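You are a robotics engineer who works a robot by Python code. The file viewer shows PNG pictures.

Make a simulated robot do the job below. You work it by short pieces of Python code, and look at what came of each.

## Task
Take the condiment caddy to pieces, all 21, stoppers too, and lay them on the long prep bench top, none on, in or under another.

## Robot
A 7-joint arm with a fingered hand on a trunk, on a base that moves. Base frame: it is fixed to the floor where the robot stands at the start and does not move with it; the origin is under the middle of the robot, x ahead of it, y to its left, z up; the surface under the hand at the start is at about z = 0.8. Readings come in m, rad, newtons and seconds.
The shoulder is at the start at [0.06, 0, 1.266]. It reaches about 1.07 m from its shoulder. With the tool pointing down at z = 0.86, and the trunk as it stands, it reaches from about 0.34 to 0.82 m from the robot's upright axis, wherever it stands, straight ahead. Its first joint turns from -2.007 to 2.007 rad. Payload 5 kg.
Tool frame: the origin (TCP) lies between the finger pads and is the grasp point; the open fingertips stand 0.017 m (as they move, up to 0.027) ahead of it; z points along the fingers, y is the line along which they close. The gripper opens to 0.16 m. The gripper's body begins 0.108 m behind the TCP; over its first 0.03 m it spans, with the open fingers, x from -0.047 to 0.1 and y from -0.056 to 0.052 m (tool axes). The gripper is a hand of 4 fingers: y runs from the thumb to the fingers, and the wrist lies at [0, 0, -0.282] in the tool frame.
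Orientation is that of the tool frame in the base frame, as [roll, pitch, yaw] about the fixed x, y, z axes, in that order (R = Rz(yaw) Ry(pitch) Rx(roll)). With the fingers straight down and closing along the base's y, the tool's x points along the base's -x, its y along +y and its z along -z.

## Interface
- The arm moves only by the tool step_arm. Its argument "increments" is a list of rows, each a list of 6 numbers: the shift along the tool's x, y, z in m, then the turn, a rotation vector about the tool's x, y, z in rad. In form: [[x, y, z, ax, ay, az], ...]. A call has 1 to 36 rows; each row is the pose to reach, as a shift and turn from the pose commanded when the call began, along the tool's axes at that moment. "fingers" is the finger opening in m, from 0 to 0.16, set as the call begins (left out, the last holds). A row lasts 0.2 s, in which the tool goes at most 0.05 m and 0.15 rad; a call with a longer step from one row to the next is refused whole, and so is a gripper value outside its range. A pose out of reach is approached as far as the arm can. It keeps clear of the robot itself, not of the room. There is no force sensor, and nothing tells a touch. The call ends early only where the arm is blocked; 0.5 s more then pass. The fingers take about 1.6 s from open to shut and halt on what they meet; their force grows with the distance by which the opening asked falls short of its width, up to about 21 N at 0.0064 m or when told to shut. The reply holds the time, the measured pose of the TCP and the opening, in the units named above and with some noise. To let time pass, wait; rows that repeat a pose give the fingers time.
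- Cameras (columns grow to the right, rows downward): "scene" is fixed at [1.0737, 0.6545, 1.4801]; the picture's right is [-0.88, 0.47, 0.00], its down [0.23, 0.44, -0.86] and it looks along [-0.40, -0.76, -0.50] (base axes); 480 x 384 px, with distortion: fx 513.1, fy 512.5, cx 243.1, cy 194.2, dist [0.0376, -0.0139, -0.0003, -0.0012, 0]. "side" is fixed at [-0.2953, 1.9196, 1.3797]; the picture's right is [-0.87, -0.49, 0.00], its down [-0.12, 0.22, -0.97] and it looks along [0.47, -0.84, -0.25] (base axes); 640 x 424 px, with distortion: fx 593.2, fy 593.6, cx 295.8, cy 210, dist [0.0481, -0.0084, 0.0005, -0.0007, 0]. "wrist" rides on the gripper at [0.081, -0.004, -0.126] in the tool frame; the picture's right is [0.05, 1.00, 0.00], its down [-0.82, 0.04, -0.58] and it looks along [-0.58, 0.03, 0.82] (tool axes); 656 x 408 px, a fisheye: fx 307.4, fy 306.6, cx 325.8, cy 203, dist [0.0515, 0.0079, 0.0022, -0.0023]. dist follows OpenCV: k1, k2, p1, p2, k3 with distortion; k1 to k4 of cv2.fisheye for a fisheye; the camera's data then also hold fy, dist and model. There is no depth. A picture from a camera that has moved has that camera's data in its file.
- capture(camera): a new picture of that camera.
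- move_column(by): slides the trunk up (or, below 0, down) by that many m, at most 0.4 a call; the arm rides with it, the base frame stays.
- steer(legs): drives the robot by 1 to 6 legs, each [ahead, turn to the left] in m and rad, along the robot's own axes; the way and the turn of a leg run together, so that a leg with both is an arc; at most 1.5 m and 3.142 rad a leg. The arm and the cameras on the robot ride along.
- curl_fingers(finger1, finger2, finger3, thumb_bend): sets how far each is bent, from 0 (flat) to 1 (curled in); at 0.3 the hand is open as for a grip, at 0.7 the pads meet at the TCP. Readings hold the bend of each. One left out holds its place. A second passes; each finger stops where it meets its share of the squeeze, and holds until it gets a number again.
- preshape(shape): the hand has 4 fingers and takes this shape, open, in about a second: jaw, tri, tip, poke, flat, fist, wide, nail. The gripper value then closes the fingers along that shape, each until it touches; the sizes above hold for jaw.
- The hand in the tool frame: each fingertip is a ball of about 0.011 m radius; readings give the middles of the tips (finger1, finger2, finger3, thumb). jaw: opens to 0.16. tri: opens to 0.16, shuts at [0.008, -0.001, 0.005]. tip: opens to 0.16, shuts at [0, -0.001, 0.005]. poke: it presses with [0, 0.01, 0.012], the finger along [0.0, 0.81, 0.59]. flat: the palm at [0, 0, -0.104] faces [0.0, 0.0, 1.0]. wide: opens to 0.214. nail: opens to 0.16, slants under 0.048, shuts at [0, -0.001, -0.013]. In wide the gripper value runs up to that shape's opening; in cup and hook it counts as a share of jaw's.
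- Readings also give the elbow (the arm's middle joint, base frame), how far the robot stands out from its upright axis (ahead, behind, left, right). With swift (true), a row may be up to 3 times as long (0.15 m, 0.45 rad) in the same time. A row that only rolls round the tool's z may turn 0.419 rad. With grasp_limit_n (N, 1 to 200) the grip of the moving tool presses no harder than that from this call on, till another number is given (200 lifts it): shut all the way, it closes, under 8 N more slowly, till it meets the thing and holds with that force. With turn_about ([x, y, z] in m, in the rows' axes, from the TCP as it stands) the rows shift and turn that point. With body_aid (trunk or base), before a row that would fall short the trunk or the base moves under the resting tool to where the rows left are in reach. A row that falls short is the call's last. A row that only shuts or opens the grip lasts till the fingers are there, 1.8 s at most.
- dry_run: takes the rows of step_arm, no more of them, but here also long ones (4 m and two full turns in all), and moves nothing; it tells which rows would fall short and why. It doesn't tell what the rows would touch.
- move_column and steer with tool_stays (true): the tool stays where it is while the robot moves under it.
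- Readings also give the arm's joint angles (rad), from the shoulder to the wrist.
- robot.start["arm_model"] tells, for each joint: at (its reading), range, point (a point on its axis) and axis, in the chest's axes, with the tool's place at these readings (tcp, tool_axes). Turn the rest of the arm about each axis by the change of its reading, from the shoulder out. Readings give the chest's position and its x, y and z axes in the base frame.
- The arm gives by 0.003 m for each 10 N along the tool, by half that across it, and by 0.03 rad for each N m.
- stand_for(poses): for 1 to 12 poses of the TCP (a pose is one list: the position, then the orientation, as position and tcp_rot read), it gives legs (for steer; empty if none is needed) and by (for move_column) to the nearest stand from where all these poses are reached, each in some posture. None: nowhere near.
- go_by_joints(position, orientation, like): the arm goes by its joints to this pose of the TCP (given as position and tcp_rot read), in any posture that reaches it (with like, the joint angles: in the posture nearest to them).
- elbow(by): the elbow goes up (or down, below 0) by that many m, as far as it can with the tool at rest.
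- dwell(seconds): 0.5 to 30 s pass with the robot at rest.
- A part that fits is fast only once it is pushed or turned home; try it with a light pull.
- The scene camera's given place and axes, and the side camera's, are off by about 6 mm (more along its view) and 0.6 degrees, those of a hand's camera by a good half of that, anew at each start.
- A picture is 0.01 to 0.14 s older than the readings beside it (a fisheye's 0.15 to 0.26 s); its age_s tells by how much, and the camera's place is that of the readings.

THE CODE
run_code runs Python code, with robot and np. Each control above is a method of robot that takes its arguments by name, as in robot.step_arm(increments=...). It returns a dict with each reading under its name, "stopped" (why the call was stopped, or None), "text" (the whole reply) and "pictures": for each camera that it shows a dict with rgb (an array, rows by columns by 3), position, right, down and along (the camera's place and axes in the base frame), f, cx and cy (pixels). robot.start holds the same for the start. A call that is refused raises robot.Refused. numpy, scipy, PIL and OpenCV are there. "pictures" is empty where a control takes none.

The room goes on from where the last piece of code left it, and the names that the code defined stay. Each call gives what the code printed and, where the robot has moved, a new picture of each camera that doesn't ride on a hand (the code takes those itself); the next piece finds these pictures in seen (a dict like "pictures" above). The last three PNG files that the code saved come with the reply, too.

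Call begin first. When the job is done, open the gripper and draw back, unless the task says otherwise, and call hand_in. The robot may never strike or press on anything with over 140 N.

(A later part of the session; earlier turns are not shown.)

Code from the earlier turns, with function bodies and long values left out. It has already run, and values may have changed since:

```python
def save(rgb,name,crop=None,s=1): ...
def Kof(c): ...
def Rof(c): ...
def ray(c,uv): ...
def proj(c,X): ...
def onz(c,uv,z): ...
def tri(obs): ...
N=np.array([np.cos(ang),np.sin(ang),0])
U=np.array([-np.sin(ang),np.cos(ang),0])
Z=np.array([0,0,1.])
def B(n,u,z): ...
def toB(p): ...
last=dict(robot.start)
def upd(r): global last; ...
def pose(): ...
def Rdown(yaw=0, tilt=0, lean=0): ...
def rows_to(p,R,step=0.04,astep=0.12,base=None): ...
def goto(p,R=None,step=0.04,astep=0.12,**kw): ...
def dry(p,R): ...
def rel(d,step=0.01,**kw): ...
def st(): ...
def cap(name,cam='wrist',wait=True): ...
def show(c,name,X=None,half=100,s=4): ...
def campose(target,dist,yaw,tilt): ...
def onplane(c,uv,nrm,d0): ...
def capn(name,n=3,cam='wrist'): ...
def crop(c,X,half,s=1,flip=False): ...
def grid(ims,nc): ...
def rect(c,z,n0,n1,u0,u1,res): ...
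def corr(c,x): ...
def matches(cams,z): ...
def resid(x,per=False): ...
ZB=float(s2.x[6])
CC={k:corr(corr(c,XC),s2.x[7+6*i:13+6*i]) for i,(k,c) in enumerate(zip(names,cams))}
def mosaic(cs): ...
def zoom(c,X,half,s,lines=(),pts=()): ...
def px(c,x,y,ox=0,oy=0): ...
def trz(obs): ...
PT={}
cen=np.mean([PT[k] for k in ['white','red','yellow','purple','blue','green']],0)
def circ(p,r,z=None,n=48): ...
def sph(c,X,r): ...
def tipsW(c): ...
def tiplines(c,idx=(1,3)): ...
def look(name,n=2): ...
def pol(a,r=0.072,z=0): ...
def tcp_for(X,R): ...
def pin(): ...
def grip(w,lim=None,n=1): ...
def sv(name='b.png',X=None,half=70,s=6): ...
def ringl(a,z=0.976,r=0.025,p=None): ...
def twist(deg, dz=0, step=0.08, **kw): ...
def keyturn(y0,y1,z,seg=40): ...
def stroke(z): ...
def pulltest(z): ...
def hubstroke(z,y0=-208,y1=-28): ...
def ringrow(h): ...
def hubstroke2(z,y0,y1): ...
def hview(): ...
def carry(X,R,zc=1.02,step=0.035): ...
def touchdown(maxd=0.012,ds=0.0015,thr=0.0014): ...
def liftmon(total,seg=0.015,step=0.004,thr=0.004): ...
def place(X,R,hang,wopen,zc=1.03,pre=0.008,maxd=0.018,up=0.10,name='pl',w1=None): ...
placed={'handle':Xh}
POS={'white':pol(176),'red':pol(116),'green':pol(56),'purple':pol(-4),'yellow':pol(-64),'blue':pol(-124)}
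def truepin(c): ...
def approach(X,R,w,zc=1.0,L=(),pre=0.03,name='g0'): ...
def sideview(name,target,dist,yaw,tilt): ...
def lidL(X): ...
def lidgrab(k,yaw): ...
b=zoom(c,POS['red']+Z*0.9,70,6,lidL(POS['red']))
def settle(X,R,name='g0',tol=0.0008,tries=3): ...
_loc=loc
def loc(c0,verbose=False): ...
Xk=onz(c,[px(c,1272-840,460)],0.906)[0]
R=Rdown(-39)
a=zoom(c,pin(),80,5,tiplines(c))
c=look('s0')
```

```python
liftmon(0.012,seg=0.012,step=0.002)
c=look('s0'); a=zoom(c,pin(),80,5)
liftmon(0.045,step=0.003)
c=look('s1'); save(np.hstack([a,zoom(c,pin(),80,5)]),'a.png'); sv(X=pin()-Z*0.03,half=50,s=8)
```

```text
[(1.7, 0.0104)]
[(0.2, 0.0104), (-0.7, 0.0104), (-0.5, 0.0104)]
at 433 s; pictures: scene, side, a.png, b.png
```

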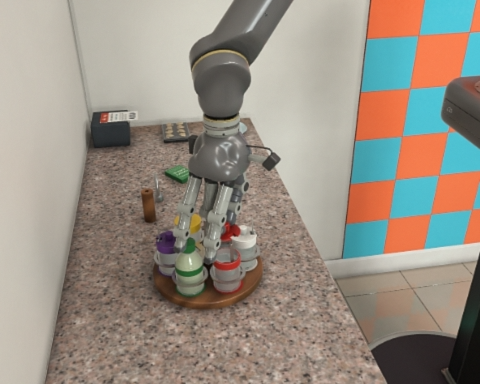

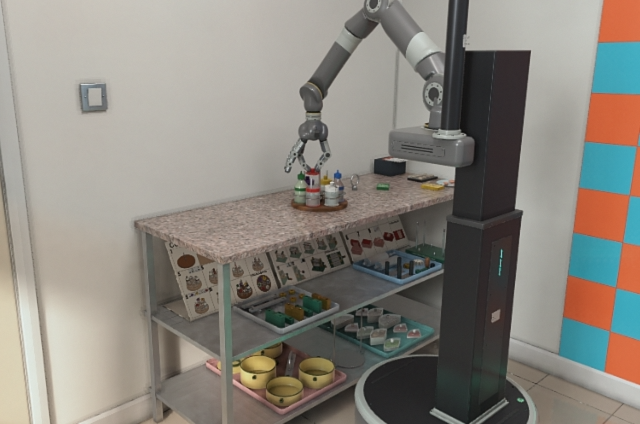

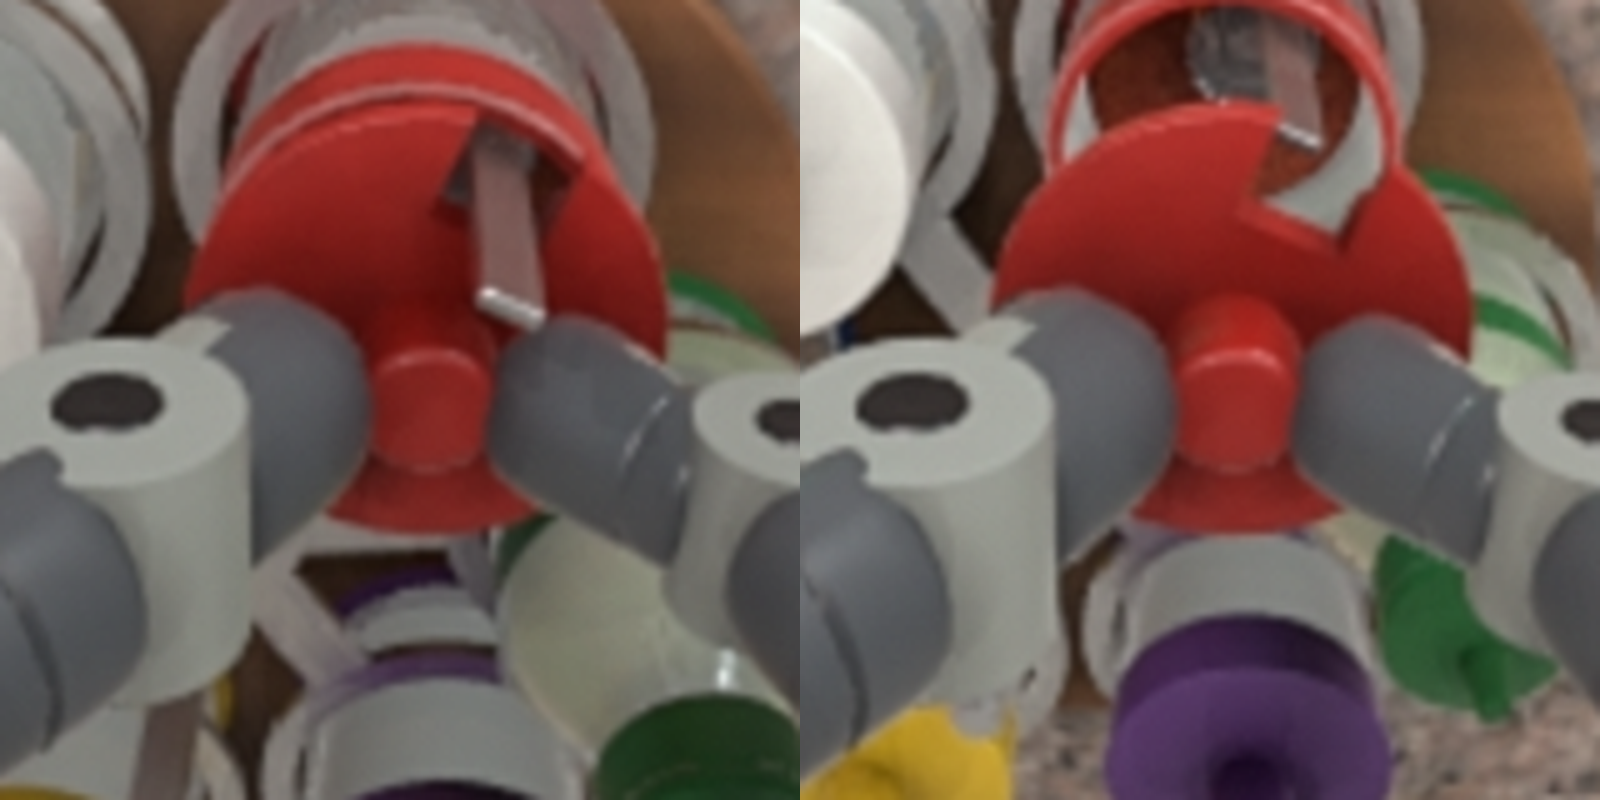

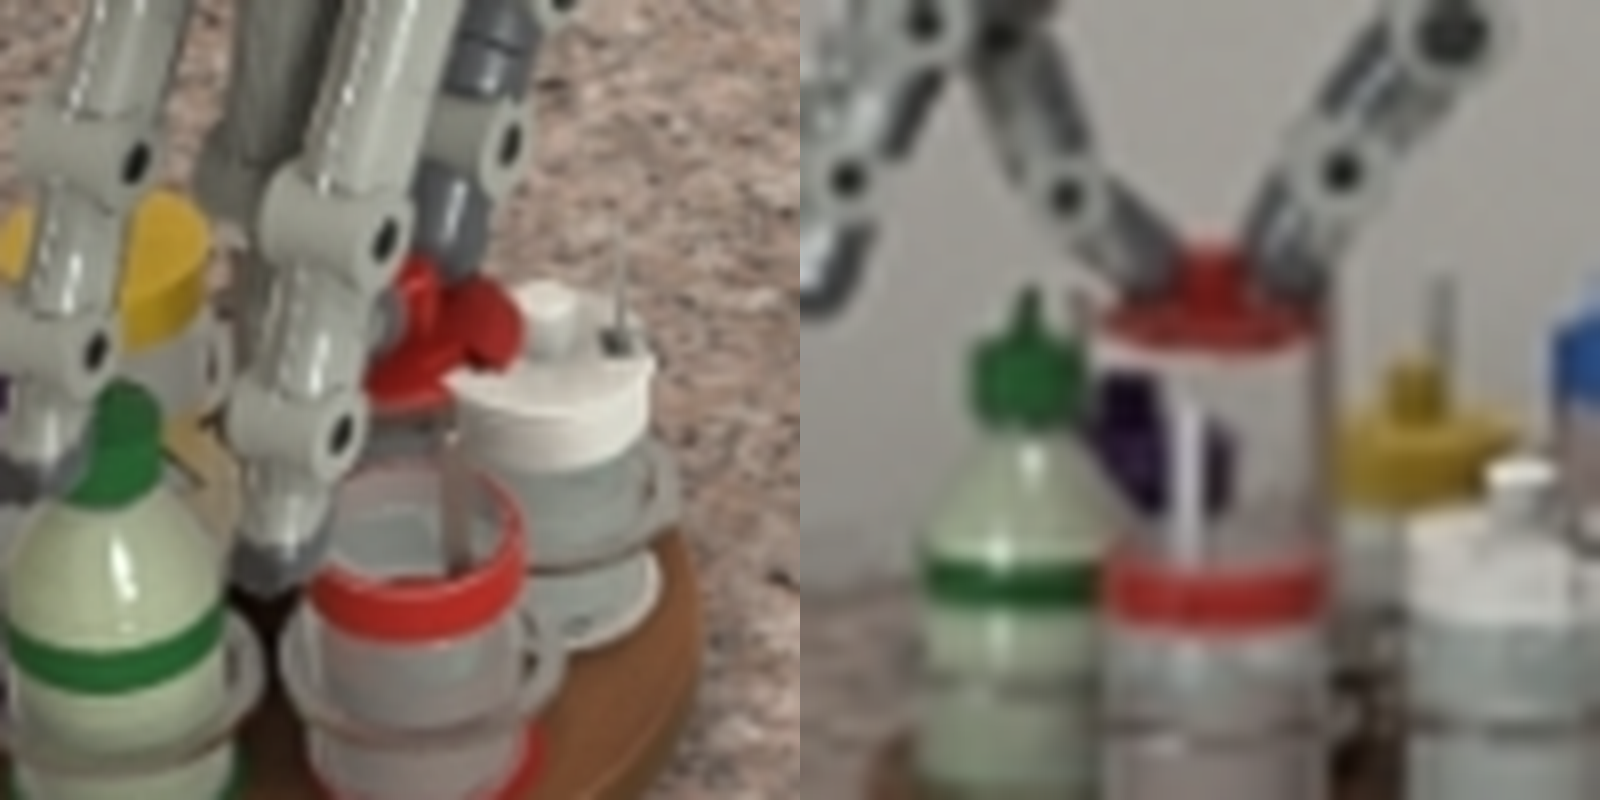

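```python
def arc(r,a): a=np.deg2rad(a); return B(0.11+r*np.cos(a),0.15+r*np.sin(a),0)
placed['lid_red']=arc(0.66,16)
place(placed['lid_red'],Rdown(-45),0.021,0.028,zc=0.99,up=0.08)
```

```text
lag mm [np.float64(-2.0), np.float64(-1.4), np.float64(-1.7), np.float64(-0.6), np.float64(-1.8), np.float64(-1.5), np.float64(-1.8), np.float64(-0.4), np.float64(0.8), np.float64(2.2)] pinch z 0.0183
at 449 s; pictures: scene, side, a.png
```

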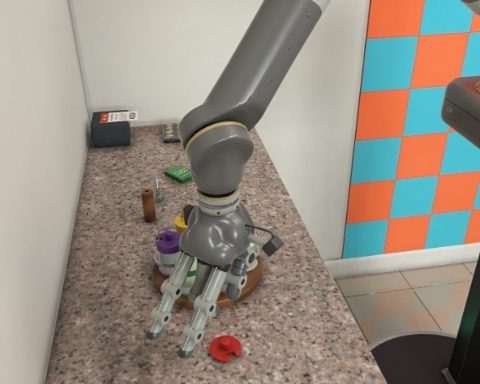

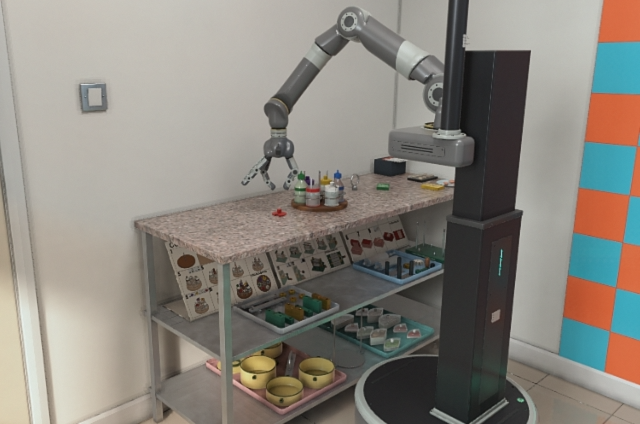

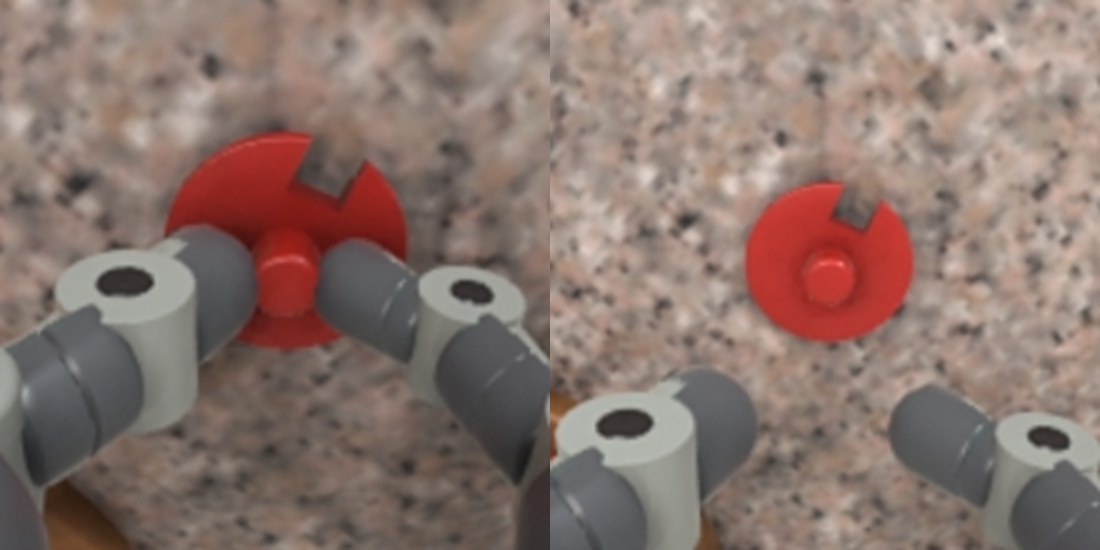

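```python
def turn_to(X,yaw,zc):
    # go up, then move and turn the wrist the way that stays in joint 7's range
    p=pin()
    if p[2]<zc-0.005: Rr=pose()[1]; goto(tcp_for(p*[1,1,0]+Z*zc,Rr),Rr,step=0.025)
    Rr=pose()[1]; y0=np.rad2deg(np.arctan2(Rr[:,1]@U,Rr[:,1]@N))-90
    yq=-94-np.rad2deg(last['joint angles'][6])
    y0=y0+360*np.round((yq-y0)/360)
    n=int(np.ceil(abs(yaw-y0)/100+1e-9)); p=pin(); Xt=np.array(X)*[1,1,0]+Z*zc
    for i in range(1,n+1):
        R=Rdown(y0+(yaw-y0)*i/n); goto(tcp_for(p+(Xt-p)*i/n,R),R,step=0.035,astep=0.11)
def lidpick(k,yaw):
    X=PT[k]*[1,1,0]+Z*0.906; R=Rdown(yaw)
    turn_to(X,yaw,0.99); grip(0.022,200,1)
    goto(tcp_for(X+Z*0.04,R),R,step=0.02)
    goto(tcp_for(X+Z*0.010,R),R,step=0.01)
    c=settle(X+Z*0.010,R,tries=2); a=zoom(c,pin(),80,3.5,tiplines(c)+[circ(X,0.007)])
    rel(X-truepin(c),step=0.004)
    c=settle(X,R,tries=2,tol=0.001)
    grip(0.0,6,4); w=last['gripper_width']; print('w',w)
    c=look('s0'); b=zoom(c,pin(),80,3.5)
    if not 0.008<w<0.0135: save(np.hstack([a,b]),'b.png'); return False
    liftmon(0.012,seg=0.012,step=0.002); liftmon(0.045,step=0.003)
    c=look('s1'); save(np.hstack([a,b,zoom(c,pin(),80,3.5)]),'b.png'); return 0.008<last['gripper_width']<0.0135
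print(lidpick('white',-209))
```

```text
settled err mm [ 1.2099 -0.1715 -0.1659]
settled err mm [ 2.2866  0.1812 -0.4458]
w 0.0113
[(1.9, 0.0113)]
[(-0.6, 0.0113), (-1.5, 0.0113), (-0.1, 0.0113)]
True
at 473 s; pictures: scene, side, b.png
```

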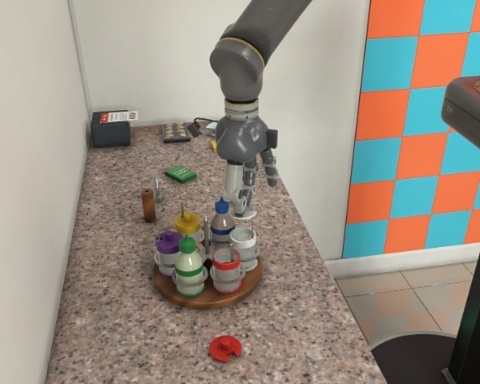

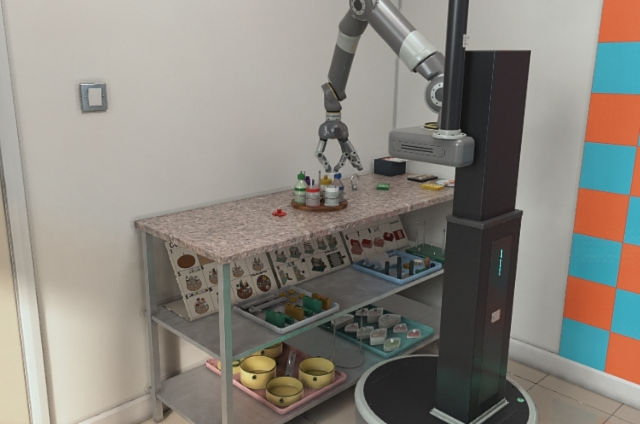

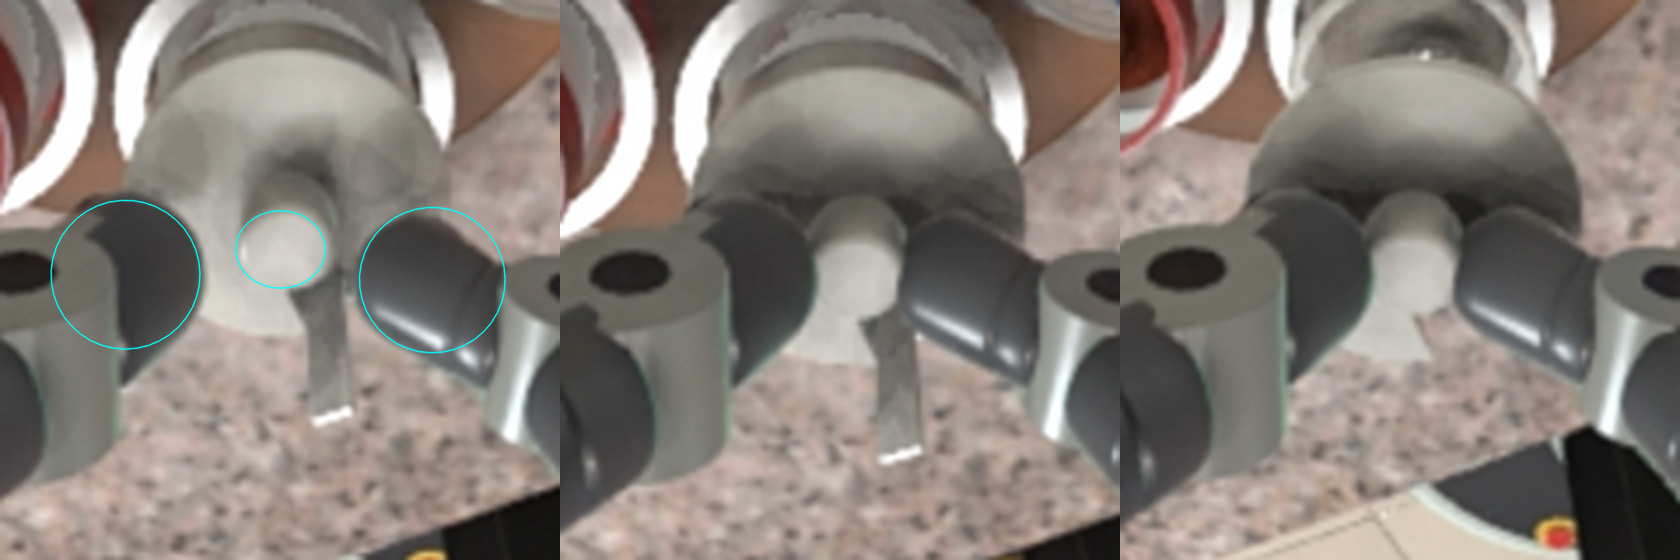

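```python
placed['lid_white']=arc(0.66,23)
turn_to(placed['lid_white'],-60,0.99)
if place(placed['lid_white'],Rdown(-60),0.020,0.028,zc=0.99,up=0.08,pre=0.006):
    print(lidpick('purple',-29))
```

```text
lag mm [np.float64(0.3), np.float64(1.1), np.float64(1.1), np.float64(1.5)] pinch z 0.0209
settled err mm [ 0.8572 -1.5701  0.0312]
settled err mm [0.3509 0.2657 1.3251]
w 0.0126
[(1.7, 0.0134)]
[(-1.7, 0.0134), (-0.7, 0.0134), (-1.6, 0.0134)]
True
at 511 s; pictures: scene, side, a.png, b.png
```

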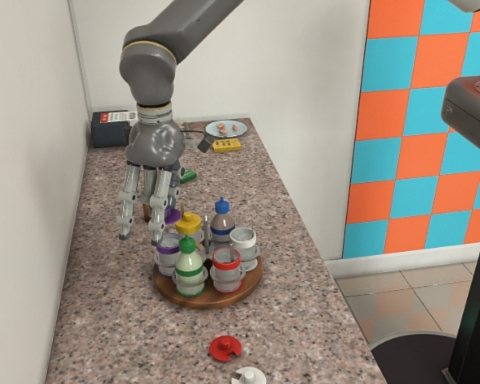

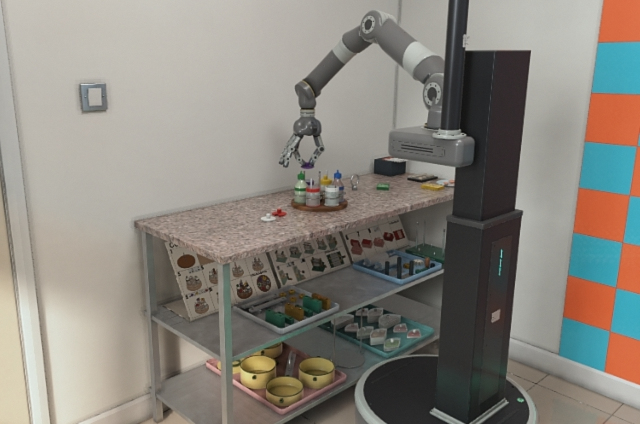

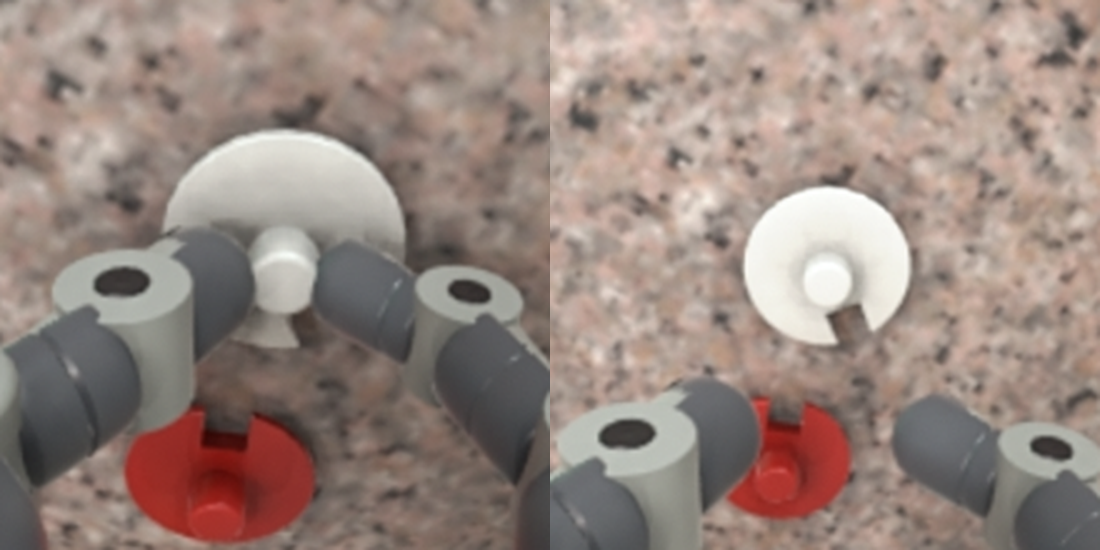

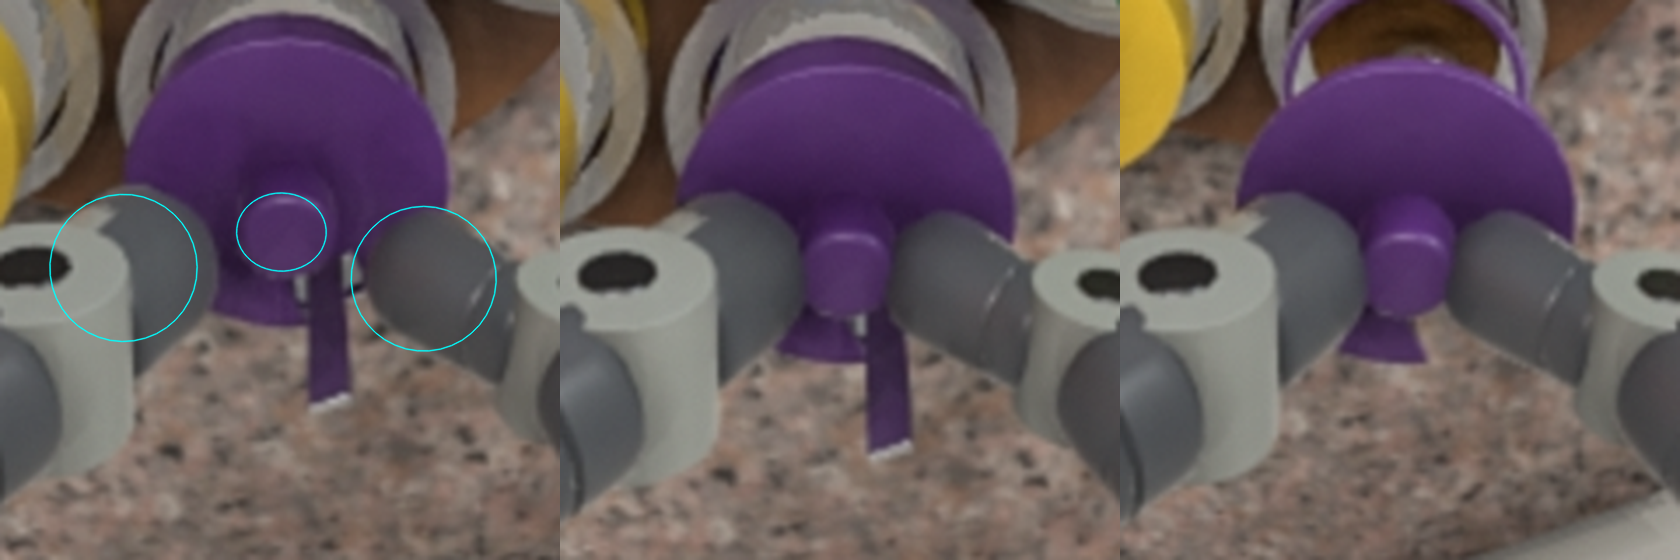

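```python
def touchdown(maxd=0.012,ds=0.0015,thr=0.0021):
    z0=pose()[0][2]; d=0; log=[0.0]; hit=False
    while d<maxd-1e-6:
        rel(-Z*ds); d+=ds; lag=pose()[0][2]-(z0-d)
        base=np.median(np.array(log[:-1] if len(log)>2 else log))/1000
        log.append(round(float(lag)*1000,1))
        if lag-base>thr: hit=True; break
    print('lag mm',log,'pinch z',round(pin()[2]-ZB,4))
    return 0.002 if hit else 0
placed['lid_purple']=arc(0.66,30)
turn_to(placed['lid_purple'],-55,0.99)
if place(placed['lid_purple'],Rdown(-55),0.020,0.028,zc=0.99,up=0.08,pre=0.006):
    print(lidpick('yellow',-219))
```

```text
lag mm [0.0, 0.9, 1.0, 1.4, -0.2, -0.2, 1.1, 2.5, 4.0] pinch z 0.0177
  miss [ 0.0004 -0.0034 -0.0012] 0.003
settled err mm [-0.3536  0.4052 -0.5146]
settled err mm [0.967  0.0041 1.1216]
w 0.0107
[(-0.8, 0.0114)]
[(1.2, 0.0114), (1.0, 0.0114), (0.9, 0.0114)]
True
at 549 s; pictures: scene, side, a.png, b.png
```

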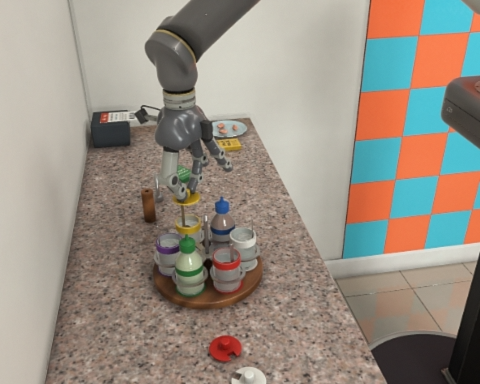

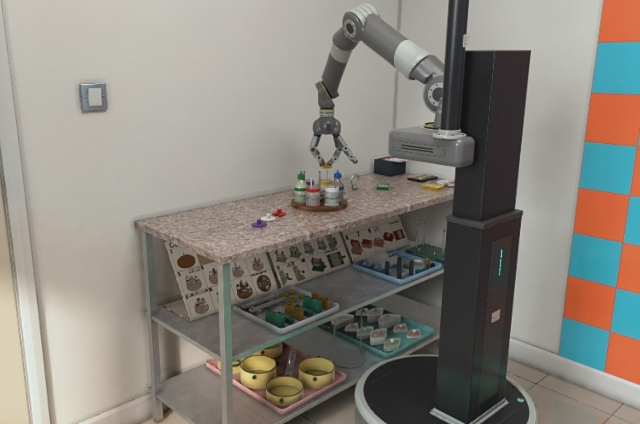

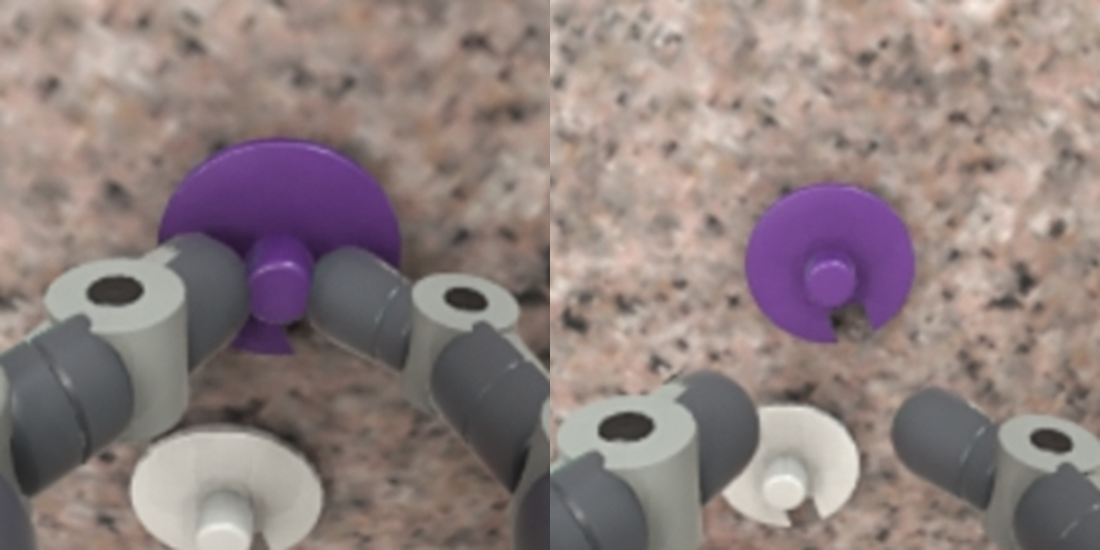

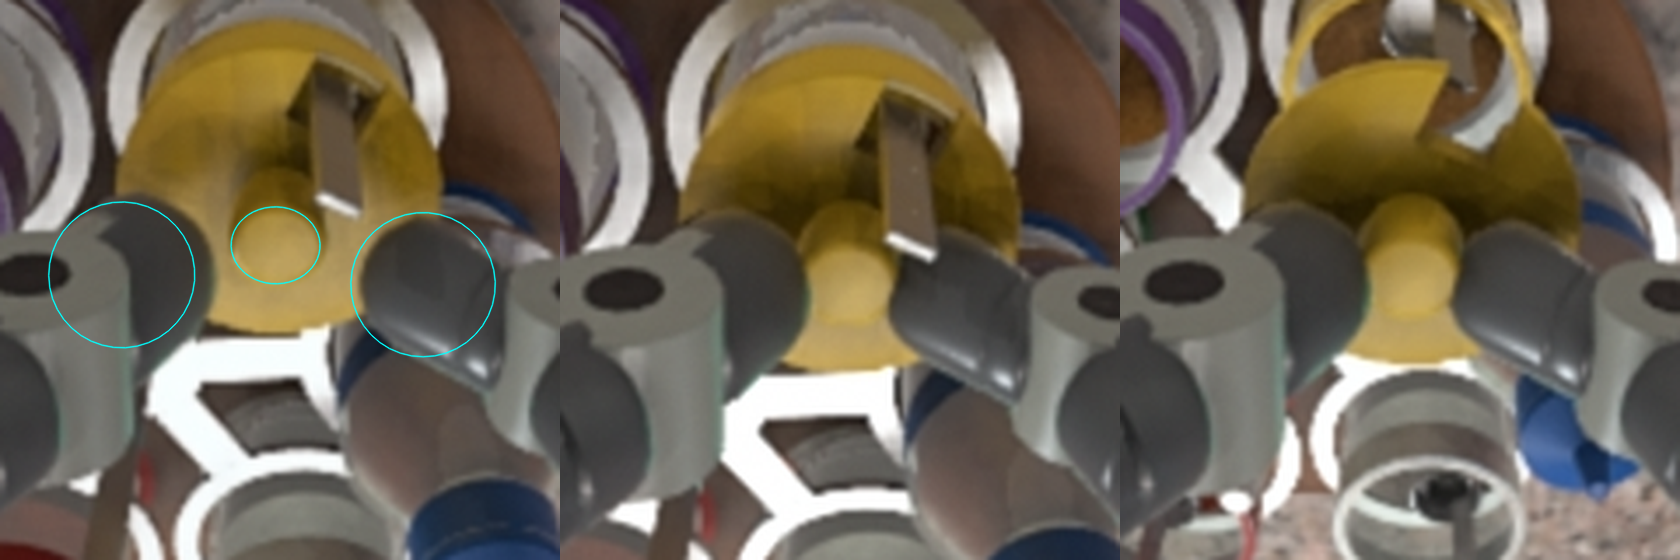

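```python
placed['lid_yellow']=arc(0.66,37)
turn_to(placed['lid_yellow'],-50,0.99)
place(placed['lid_yellow'],Rdown(-50),0.020,0.028,zc=0.99,up=0.08,pre=0.006)
turn_to(B(0.66,0.2,0),-30,1.03); grip(0.16,200,1)
p,R=campose(cen+Z*0.89,0.27,0,-20); print(toB(p))
goto(p+Z*0.02,R); c=look('t0'); a=zoom(c,cen+Z*0.88,125,4)
save(a,'b.png')
p,R=campose(POS['green']+Z*0.92,0.24,-50,35); print(toB(p),dry(p,R))
```

```text
lag mm [0.0, 0.2, 0.6, 0.9, -1.0, 0.5, 1.9, 3.1] pinch z 0.019
[0.7125 0.1148 1.0044]
[0.7321 0.2431 0.9446] every row is in reach
fingertips at the last pose, as now bent (base frame): [[0.876, 0.082, 0.939], [0.858, 0.035, 0.939], [0.893, 0.036, 0.973], [0.688, -0.031, 0.941]]
at 576 s; pictures: scene, side, a.png, b.png
```

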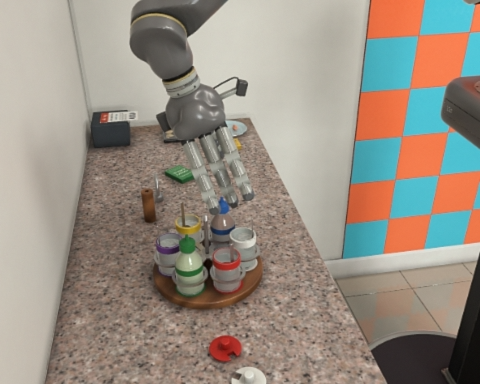

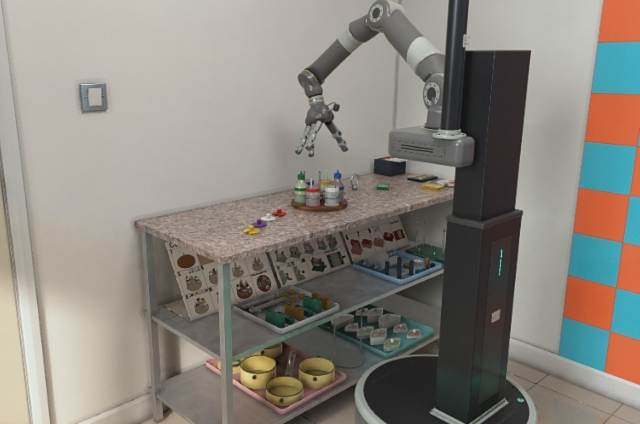

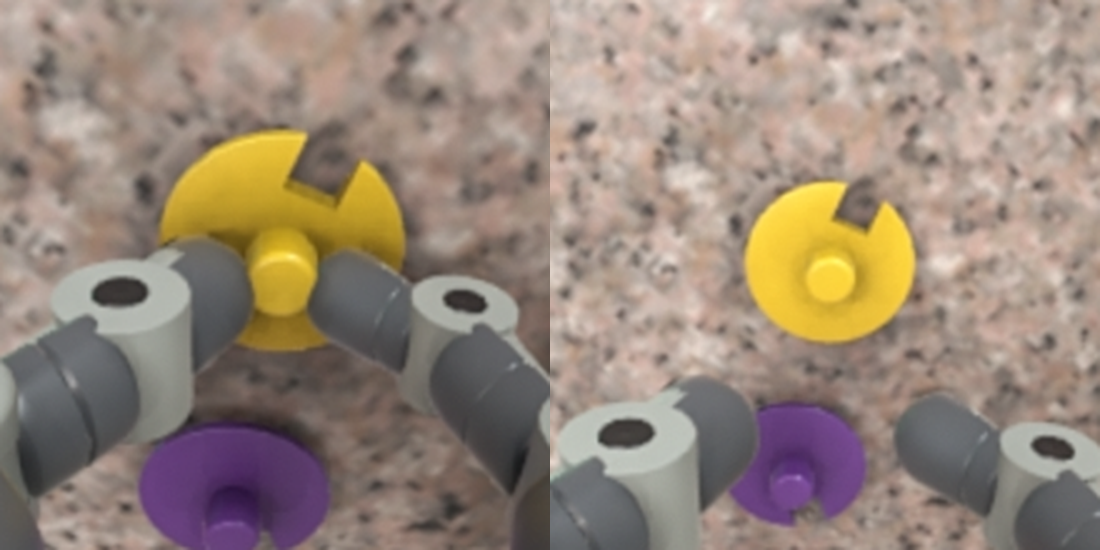

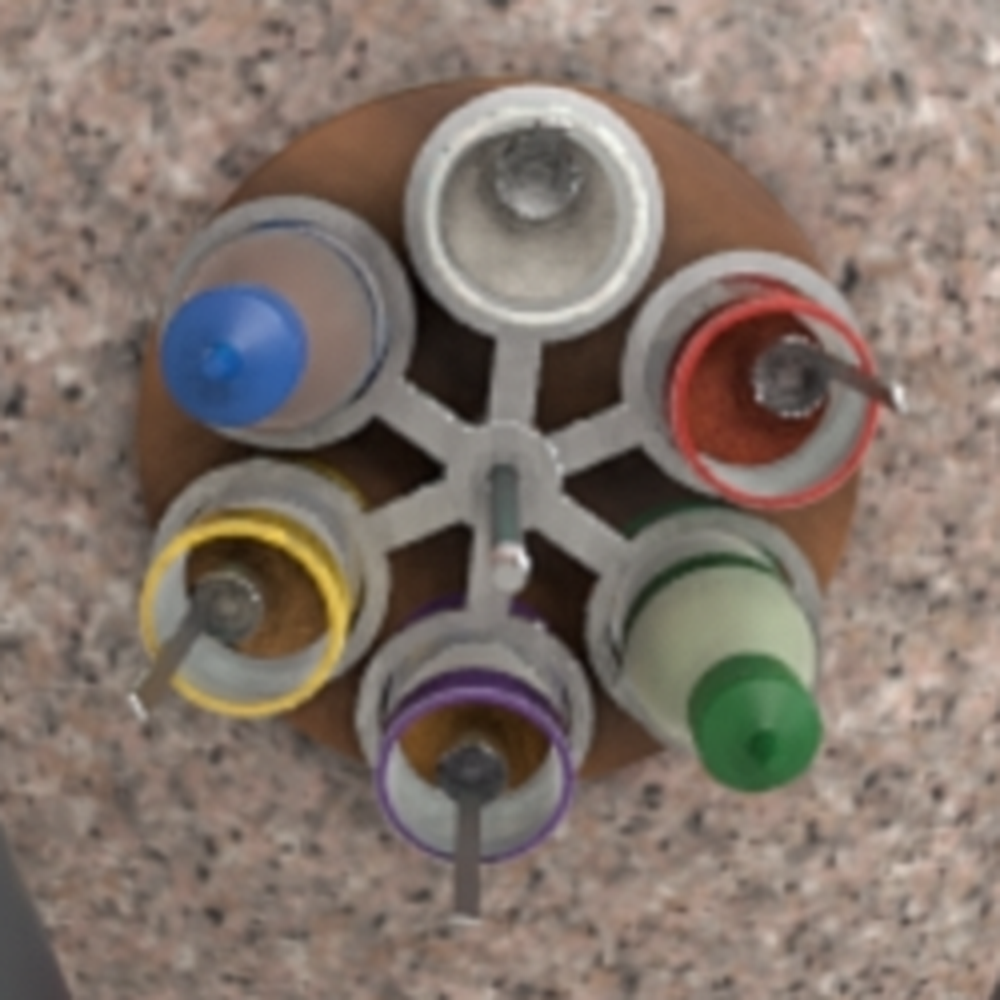

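```python
turn_to(B(0.79,0.30,0),-90,1.03)
R=Rdown(-90,40); goto(B(0.79,0.30,1.0),R); goto(B(0.79,0.29,0.915),R); goto(B(0.79,0.255,0.905),R,step=0.02); st()
upd(robot.dwell(seconds=0.5)); c=look('t1',5)
X=POS['green']
L=[np.array([X+N*0.018+Z*z,X+N*0.021+Z*z]) for z in np.arange(0.89,0.946,0.005)]+[np.array([X+N*0.018+Z*0.92,X+N*0.026+Z*0.92])]
im=zoom(c,X+Z*0.915,55,9,L); save(im[::-1,::-1].copy(),'a.png')
save(c['rgb'][::-1,::-1].copy(),'b.png',None,2)
```

```text
miss [-0.0027 -0.0016  0.0005] 0.0
t 584.0 B [0.7887 0.2536 0.9059] w 0.1595 bend [0.02, 0.3, 0.02, 0.3] q [-0.621, 1.223, -0.328, 1.157, -0.723, 1.34, 0.283]
at 585 s; pictures: scene, side, a.png, b.png
```

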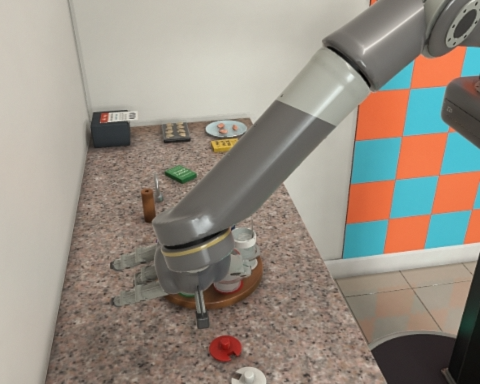

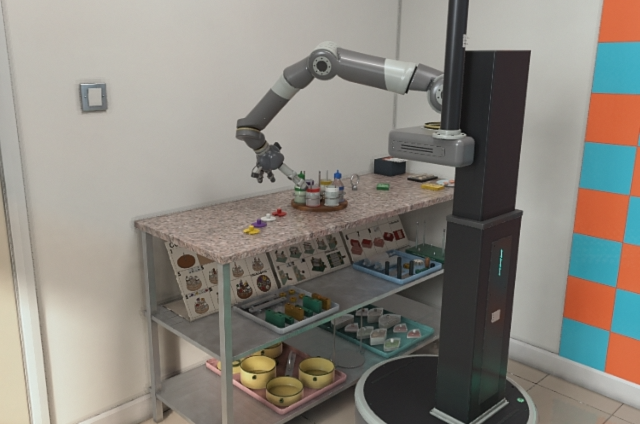

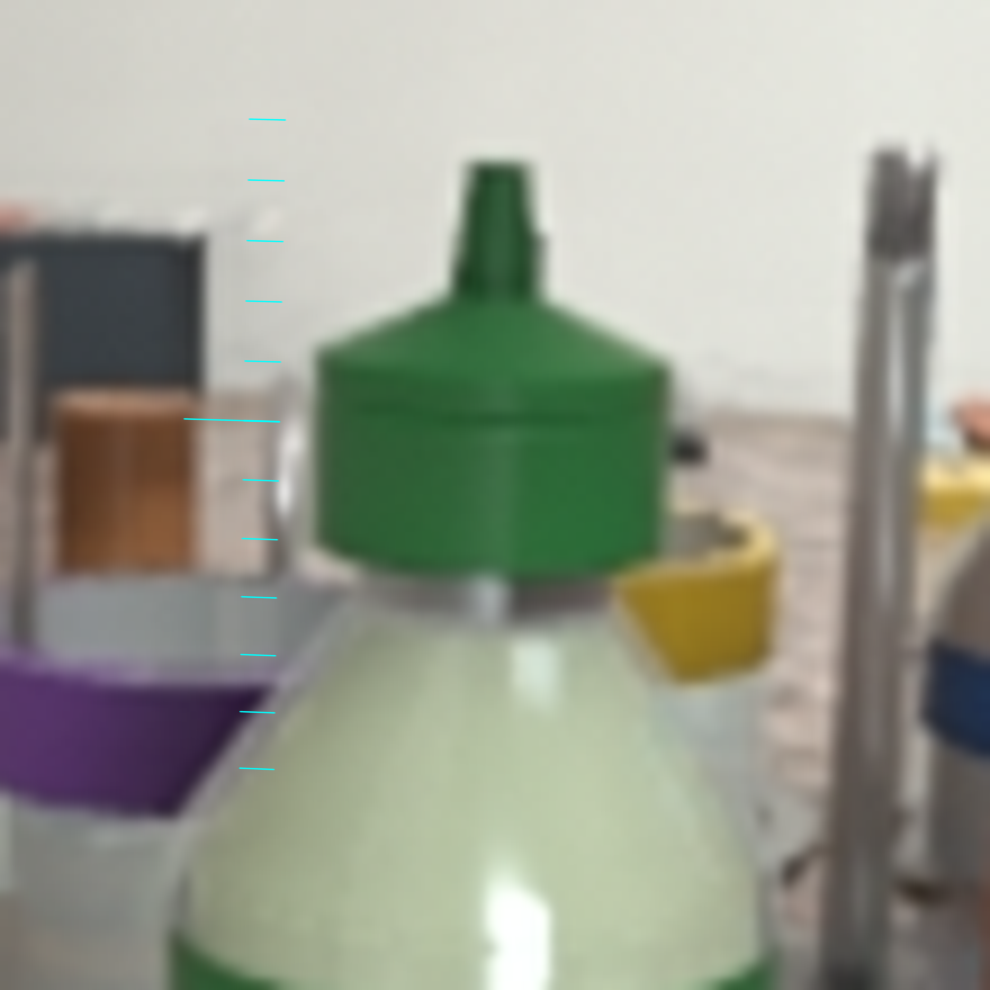

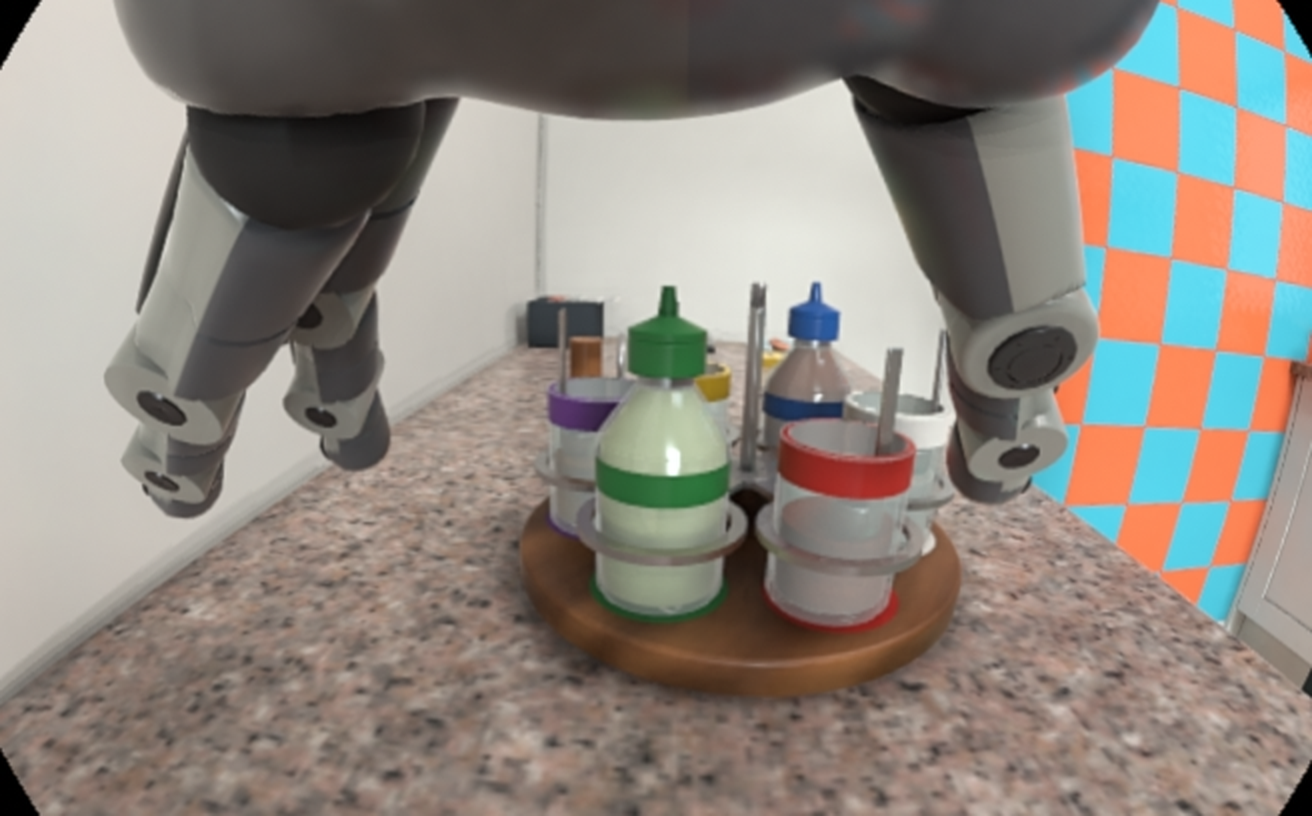

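```python
Xg,e=tri([(CC['t1'],px(CC['t1'],989-498,989-163)),(CC['t0'],px(CC['t0'],765,748))]); print(toB(Xg),e)
goto(B(0.79,0.29,0.93),R); goto(B(0.79,0.29,1.03),R); goto(B(0.79,0.29,1.03),Rdown(-90))
def stoppick(X,yaw):
    X=X*[1,1,0]+Z*0.939; R=Rdown(yaw)
    turn_to(X,yaw,1.0); grip(0.018,200,1)
    goto(tcp_for(X+Z*0.015,R),R,step=0.015)
    c=settle(X+Z*0.015,R,tries=2); a=zoom(c,pin(),80,3.5,tiplines(c)+[circ(X,0.0027,0.9415),circ(X,0.0145,0.9255)])
    rel(X-truepin(c),step=0.004)
    c=settle(X,R,tries=2,tol=0.001); b=zoom(c,pin(),80,3.5,tiplines(c))
    grip(0.0,6,4); w=last['gripper_width']; print('w',w,last['fingertips'])
    c=look('s0'); d=zoom(c,pin(),80,3.5)
    save(np.hstack([a,b,d]),'b.png')
stoppick(Xg,1)
```

```text
[0.7892 0.1767 0.941 ] [0.002, 0.002]
settled err mm [-2.4968  0.1035 -0.714 ]
settled err mm [-0.3041 -0.3506  0.6569]
w 0.0056 [[0.0302, 0.1041, 0.0013], [0.0001, 0.0168, 0.0071], [-0.0299, 0.1009, 0.0023], [0.0003, -0.0153, 0.0034]]
at 602 s; pictures: scene, side, b.png
```

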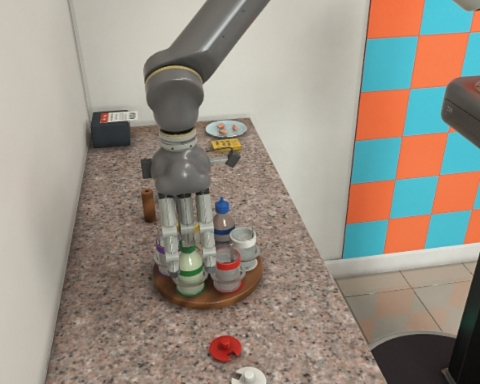

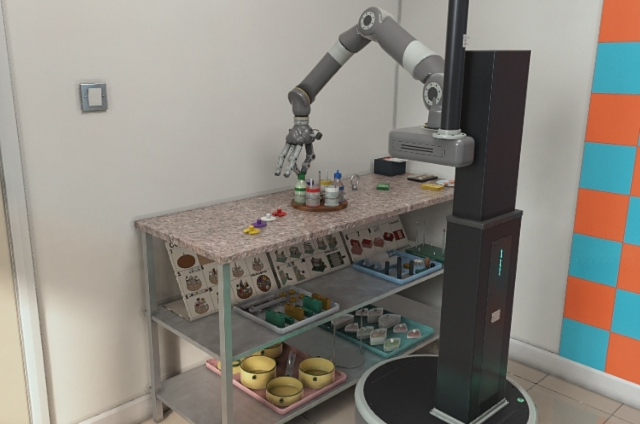

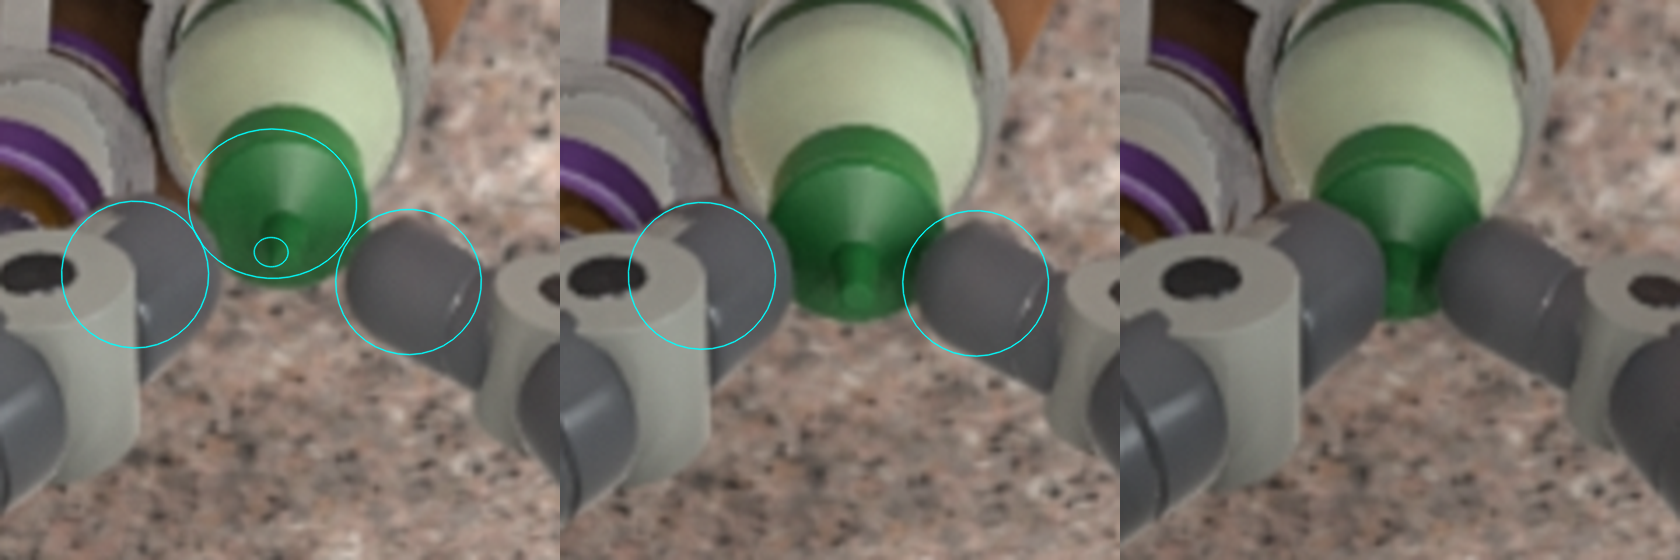

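```python
liftmon(0.008,seg=0.008,step=0.002); st(); print(last['fingertips'])
c=look('s1'); save(zoom(c,pin(),100,4),'a.png'); sv(X=pin()-Z*0.03,half=50,s=8)
```

```text
[(0.3, 0.0036)]
t 603.3 B [0.7913 0.1793 0.9514] w 0.0036 bend [0.17, 0.71, 0.27, 0.7] q [0.161, 0.887, 0.309, 1.51, -0.576, 0.934, -1.566]
[[0.0297, 0.1052, 0.0008], [0.0004, 0.0082, 0.0036], [-0.0298, 0.0945, 0.0047], [0.0006, -0.0117, 0.0033]]
at 604 s; pictures: scene, side, a.png, b.png
```

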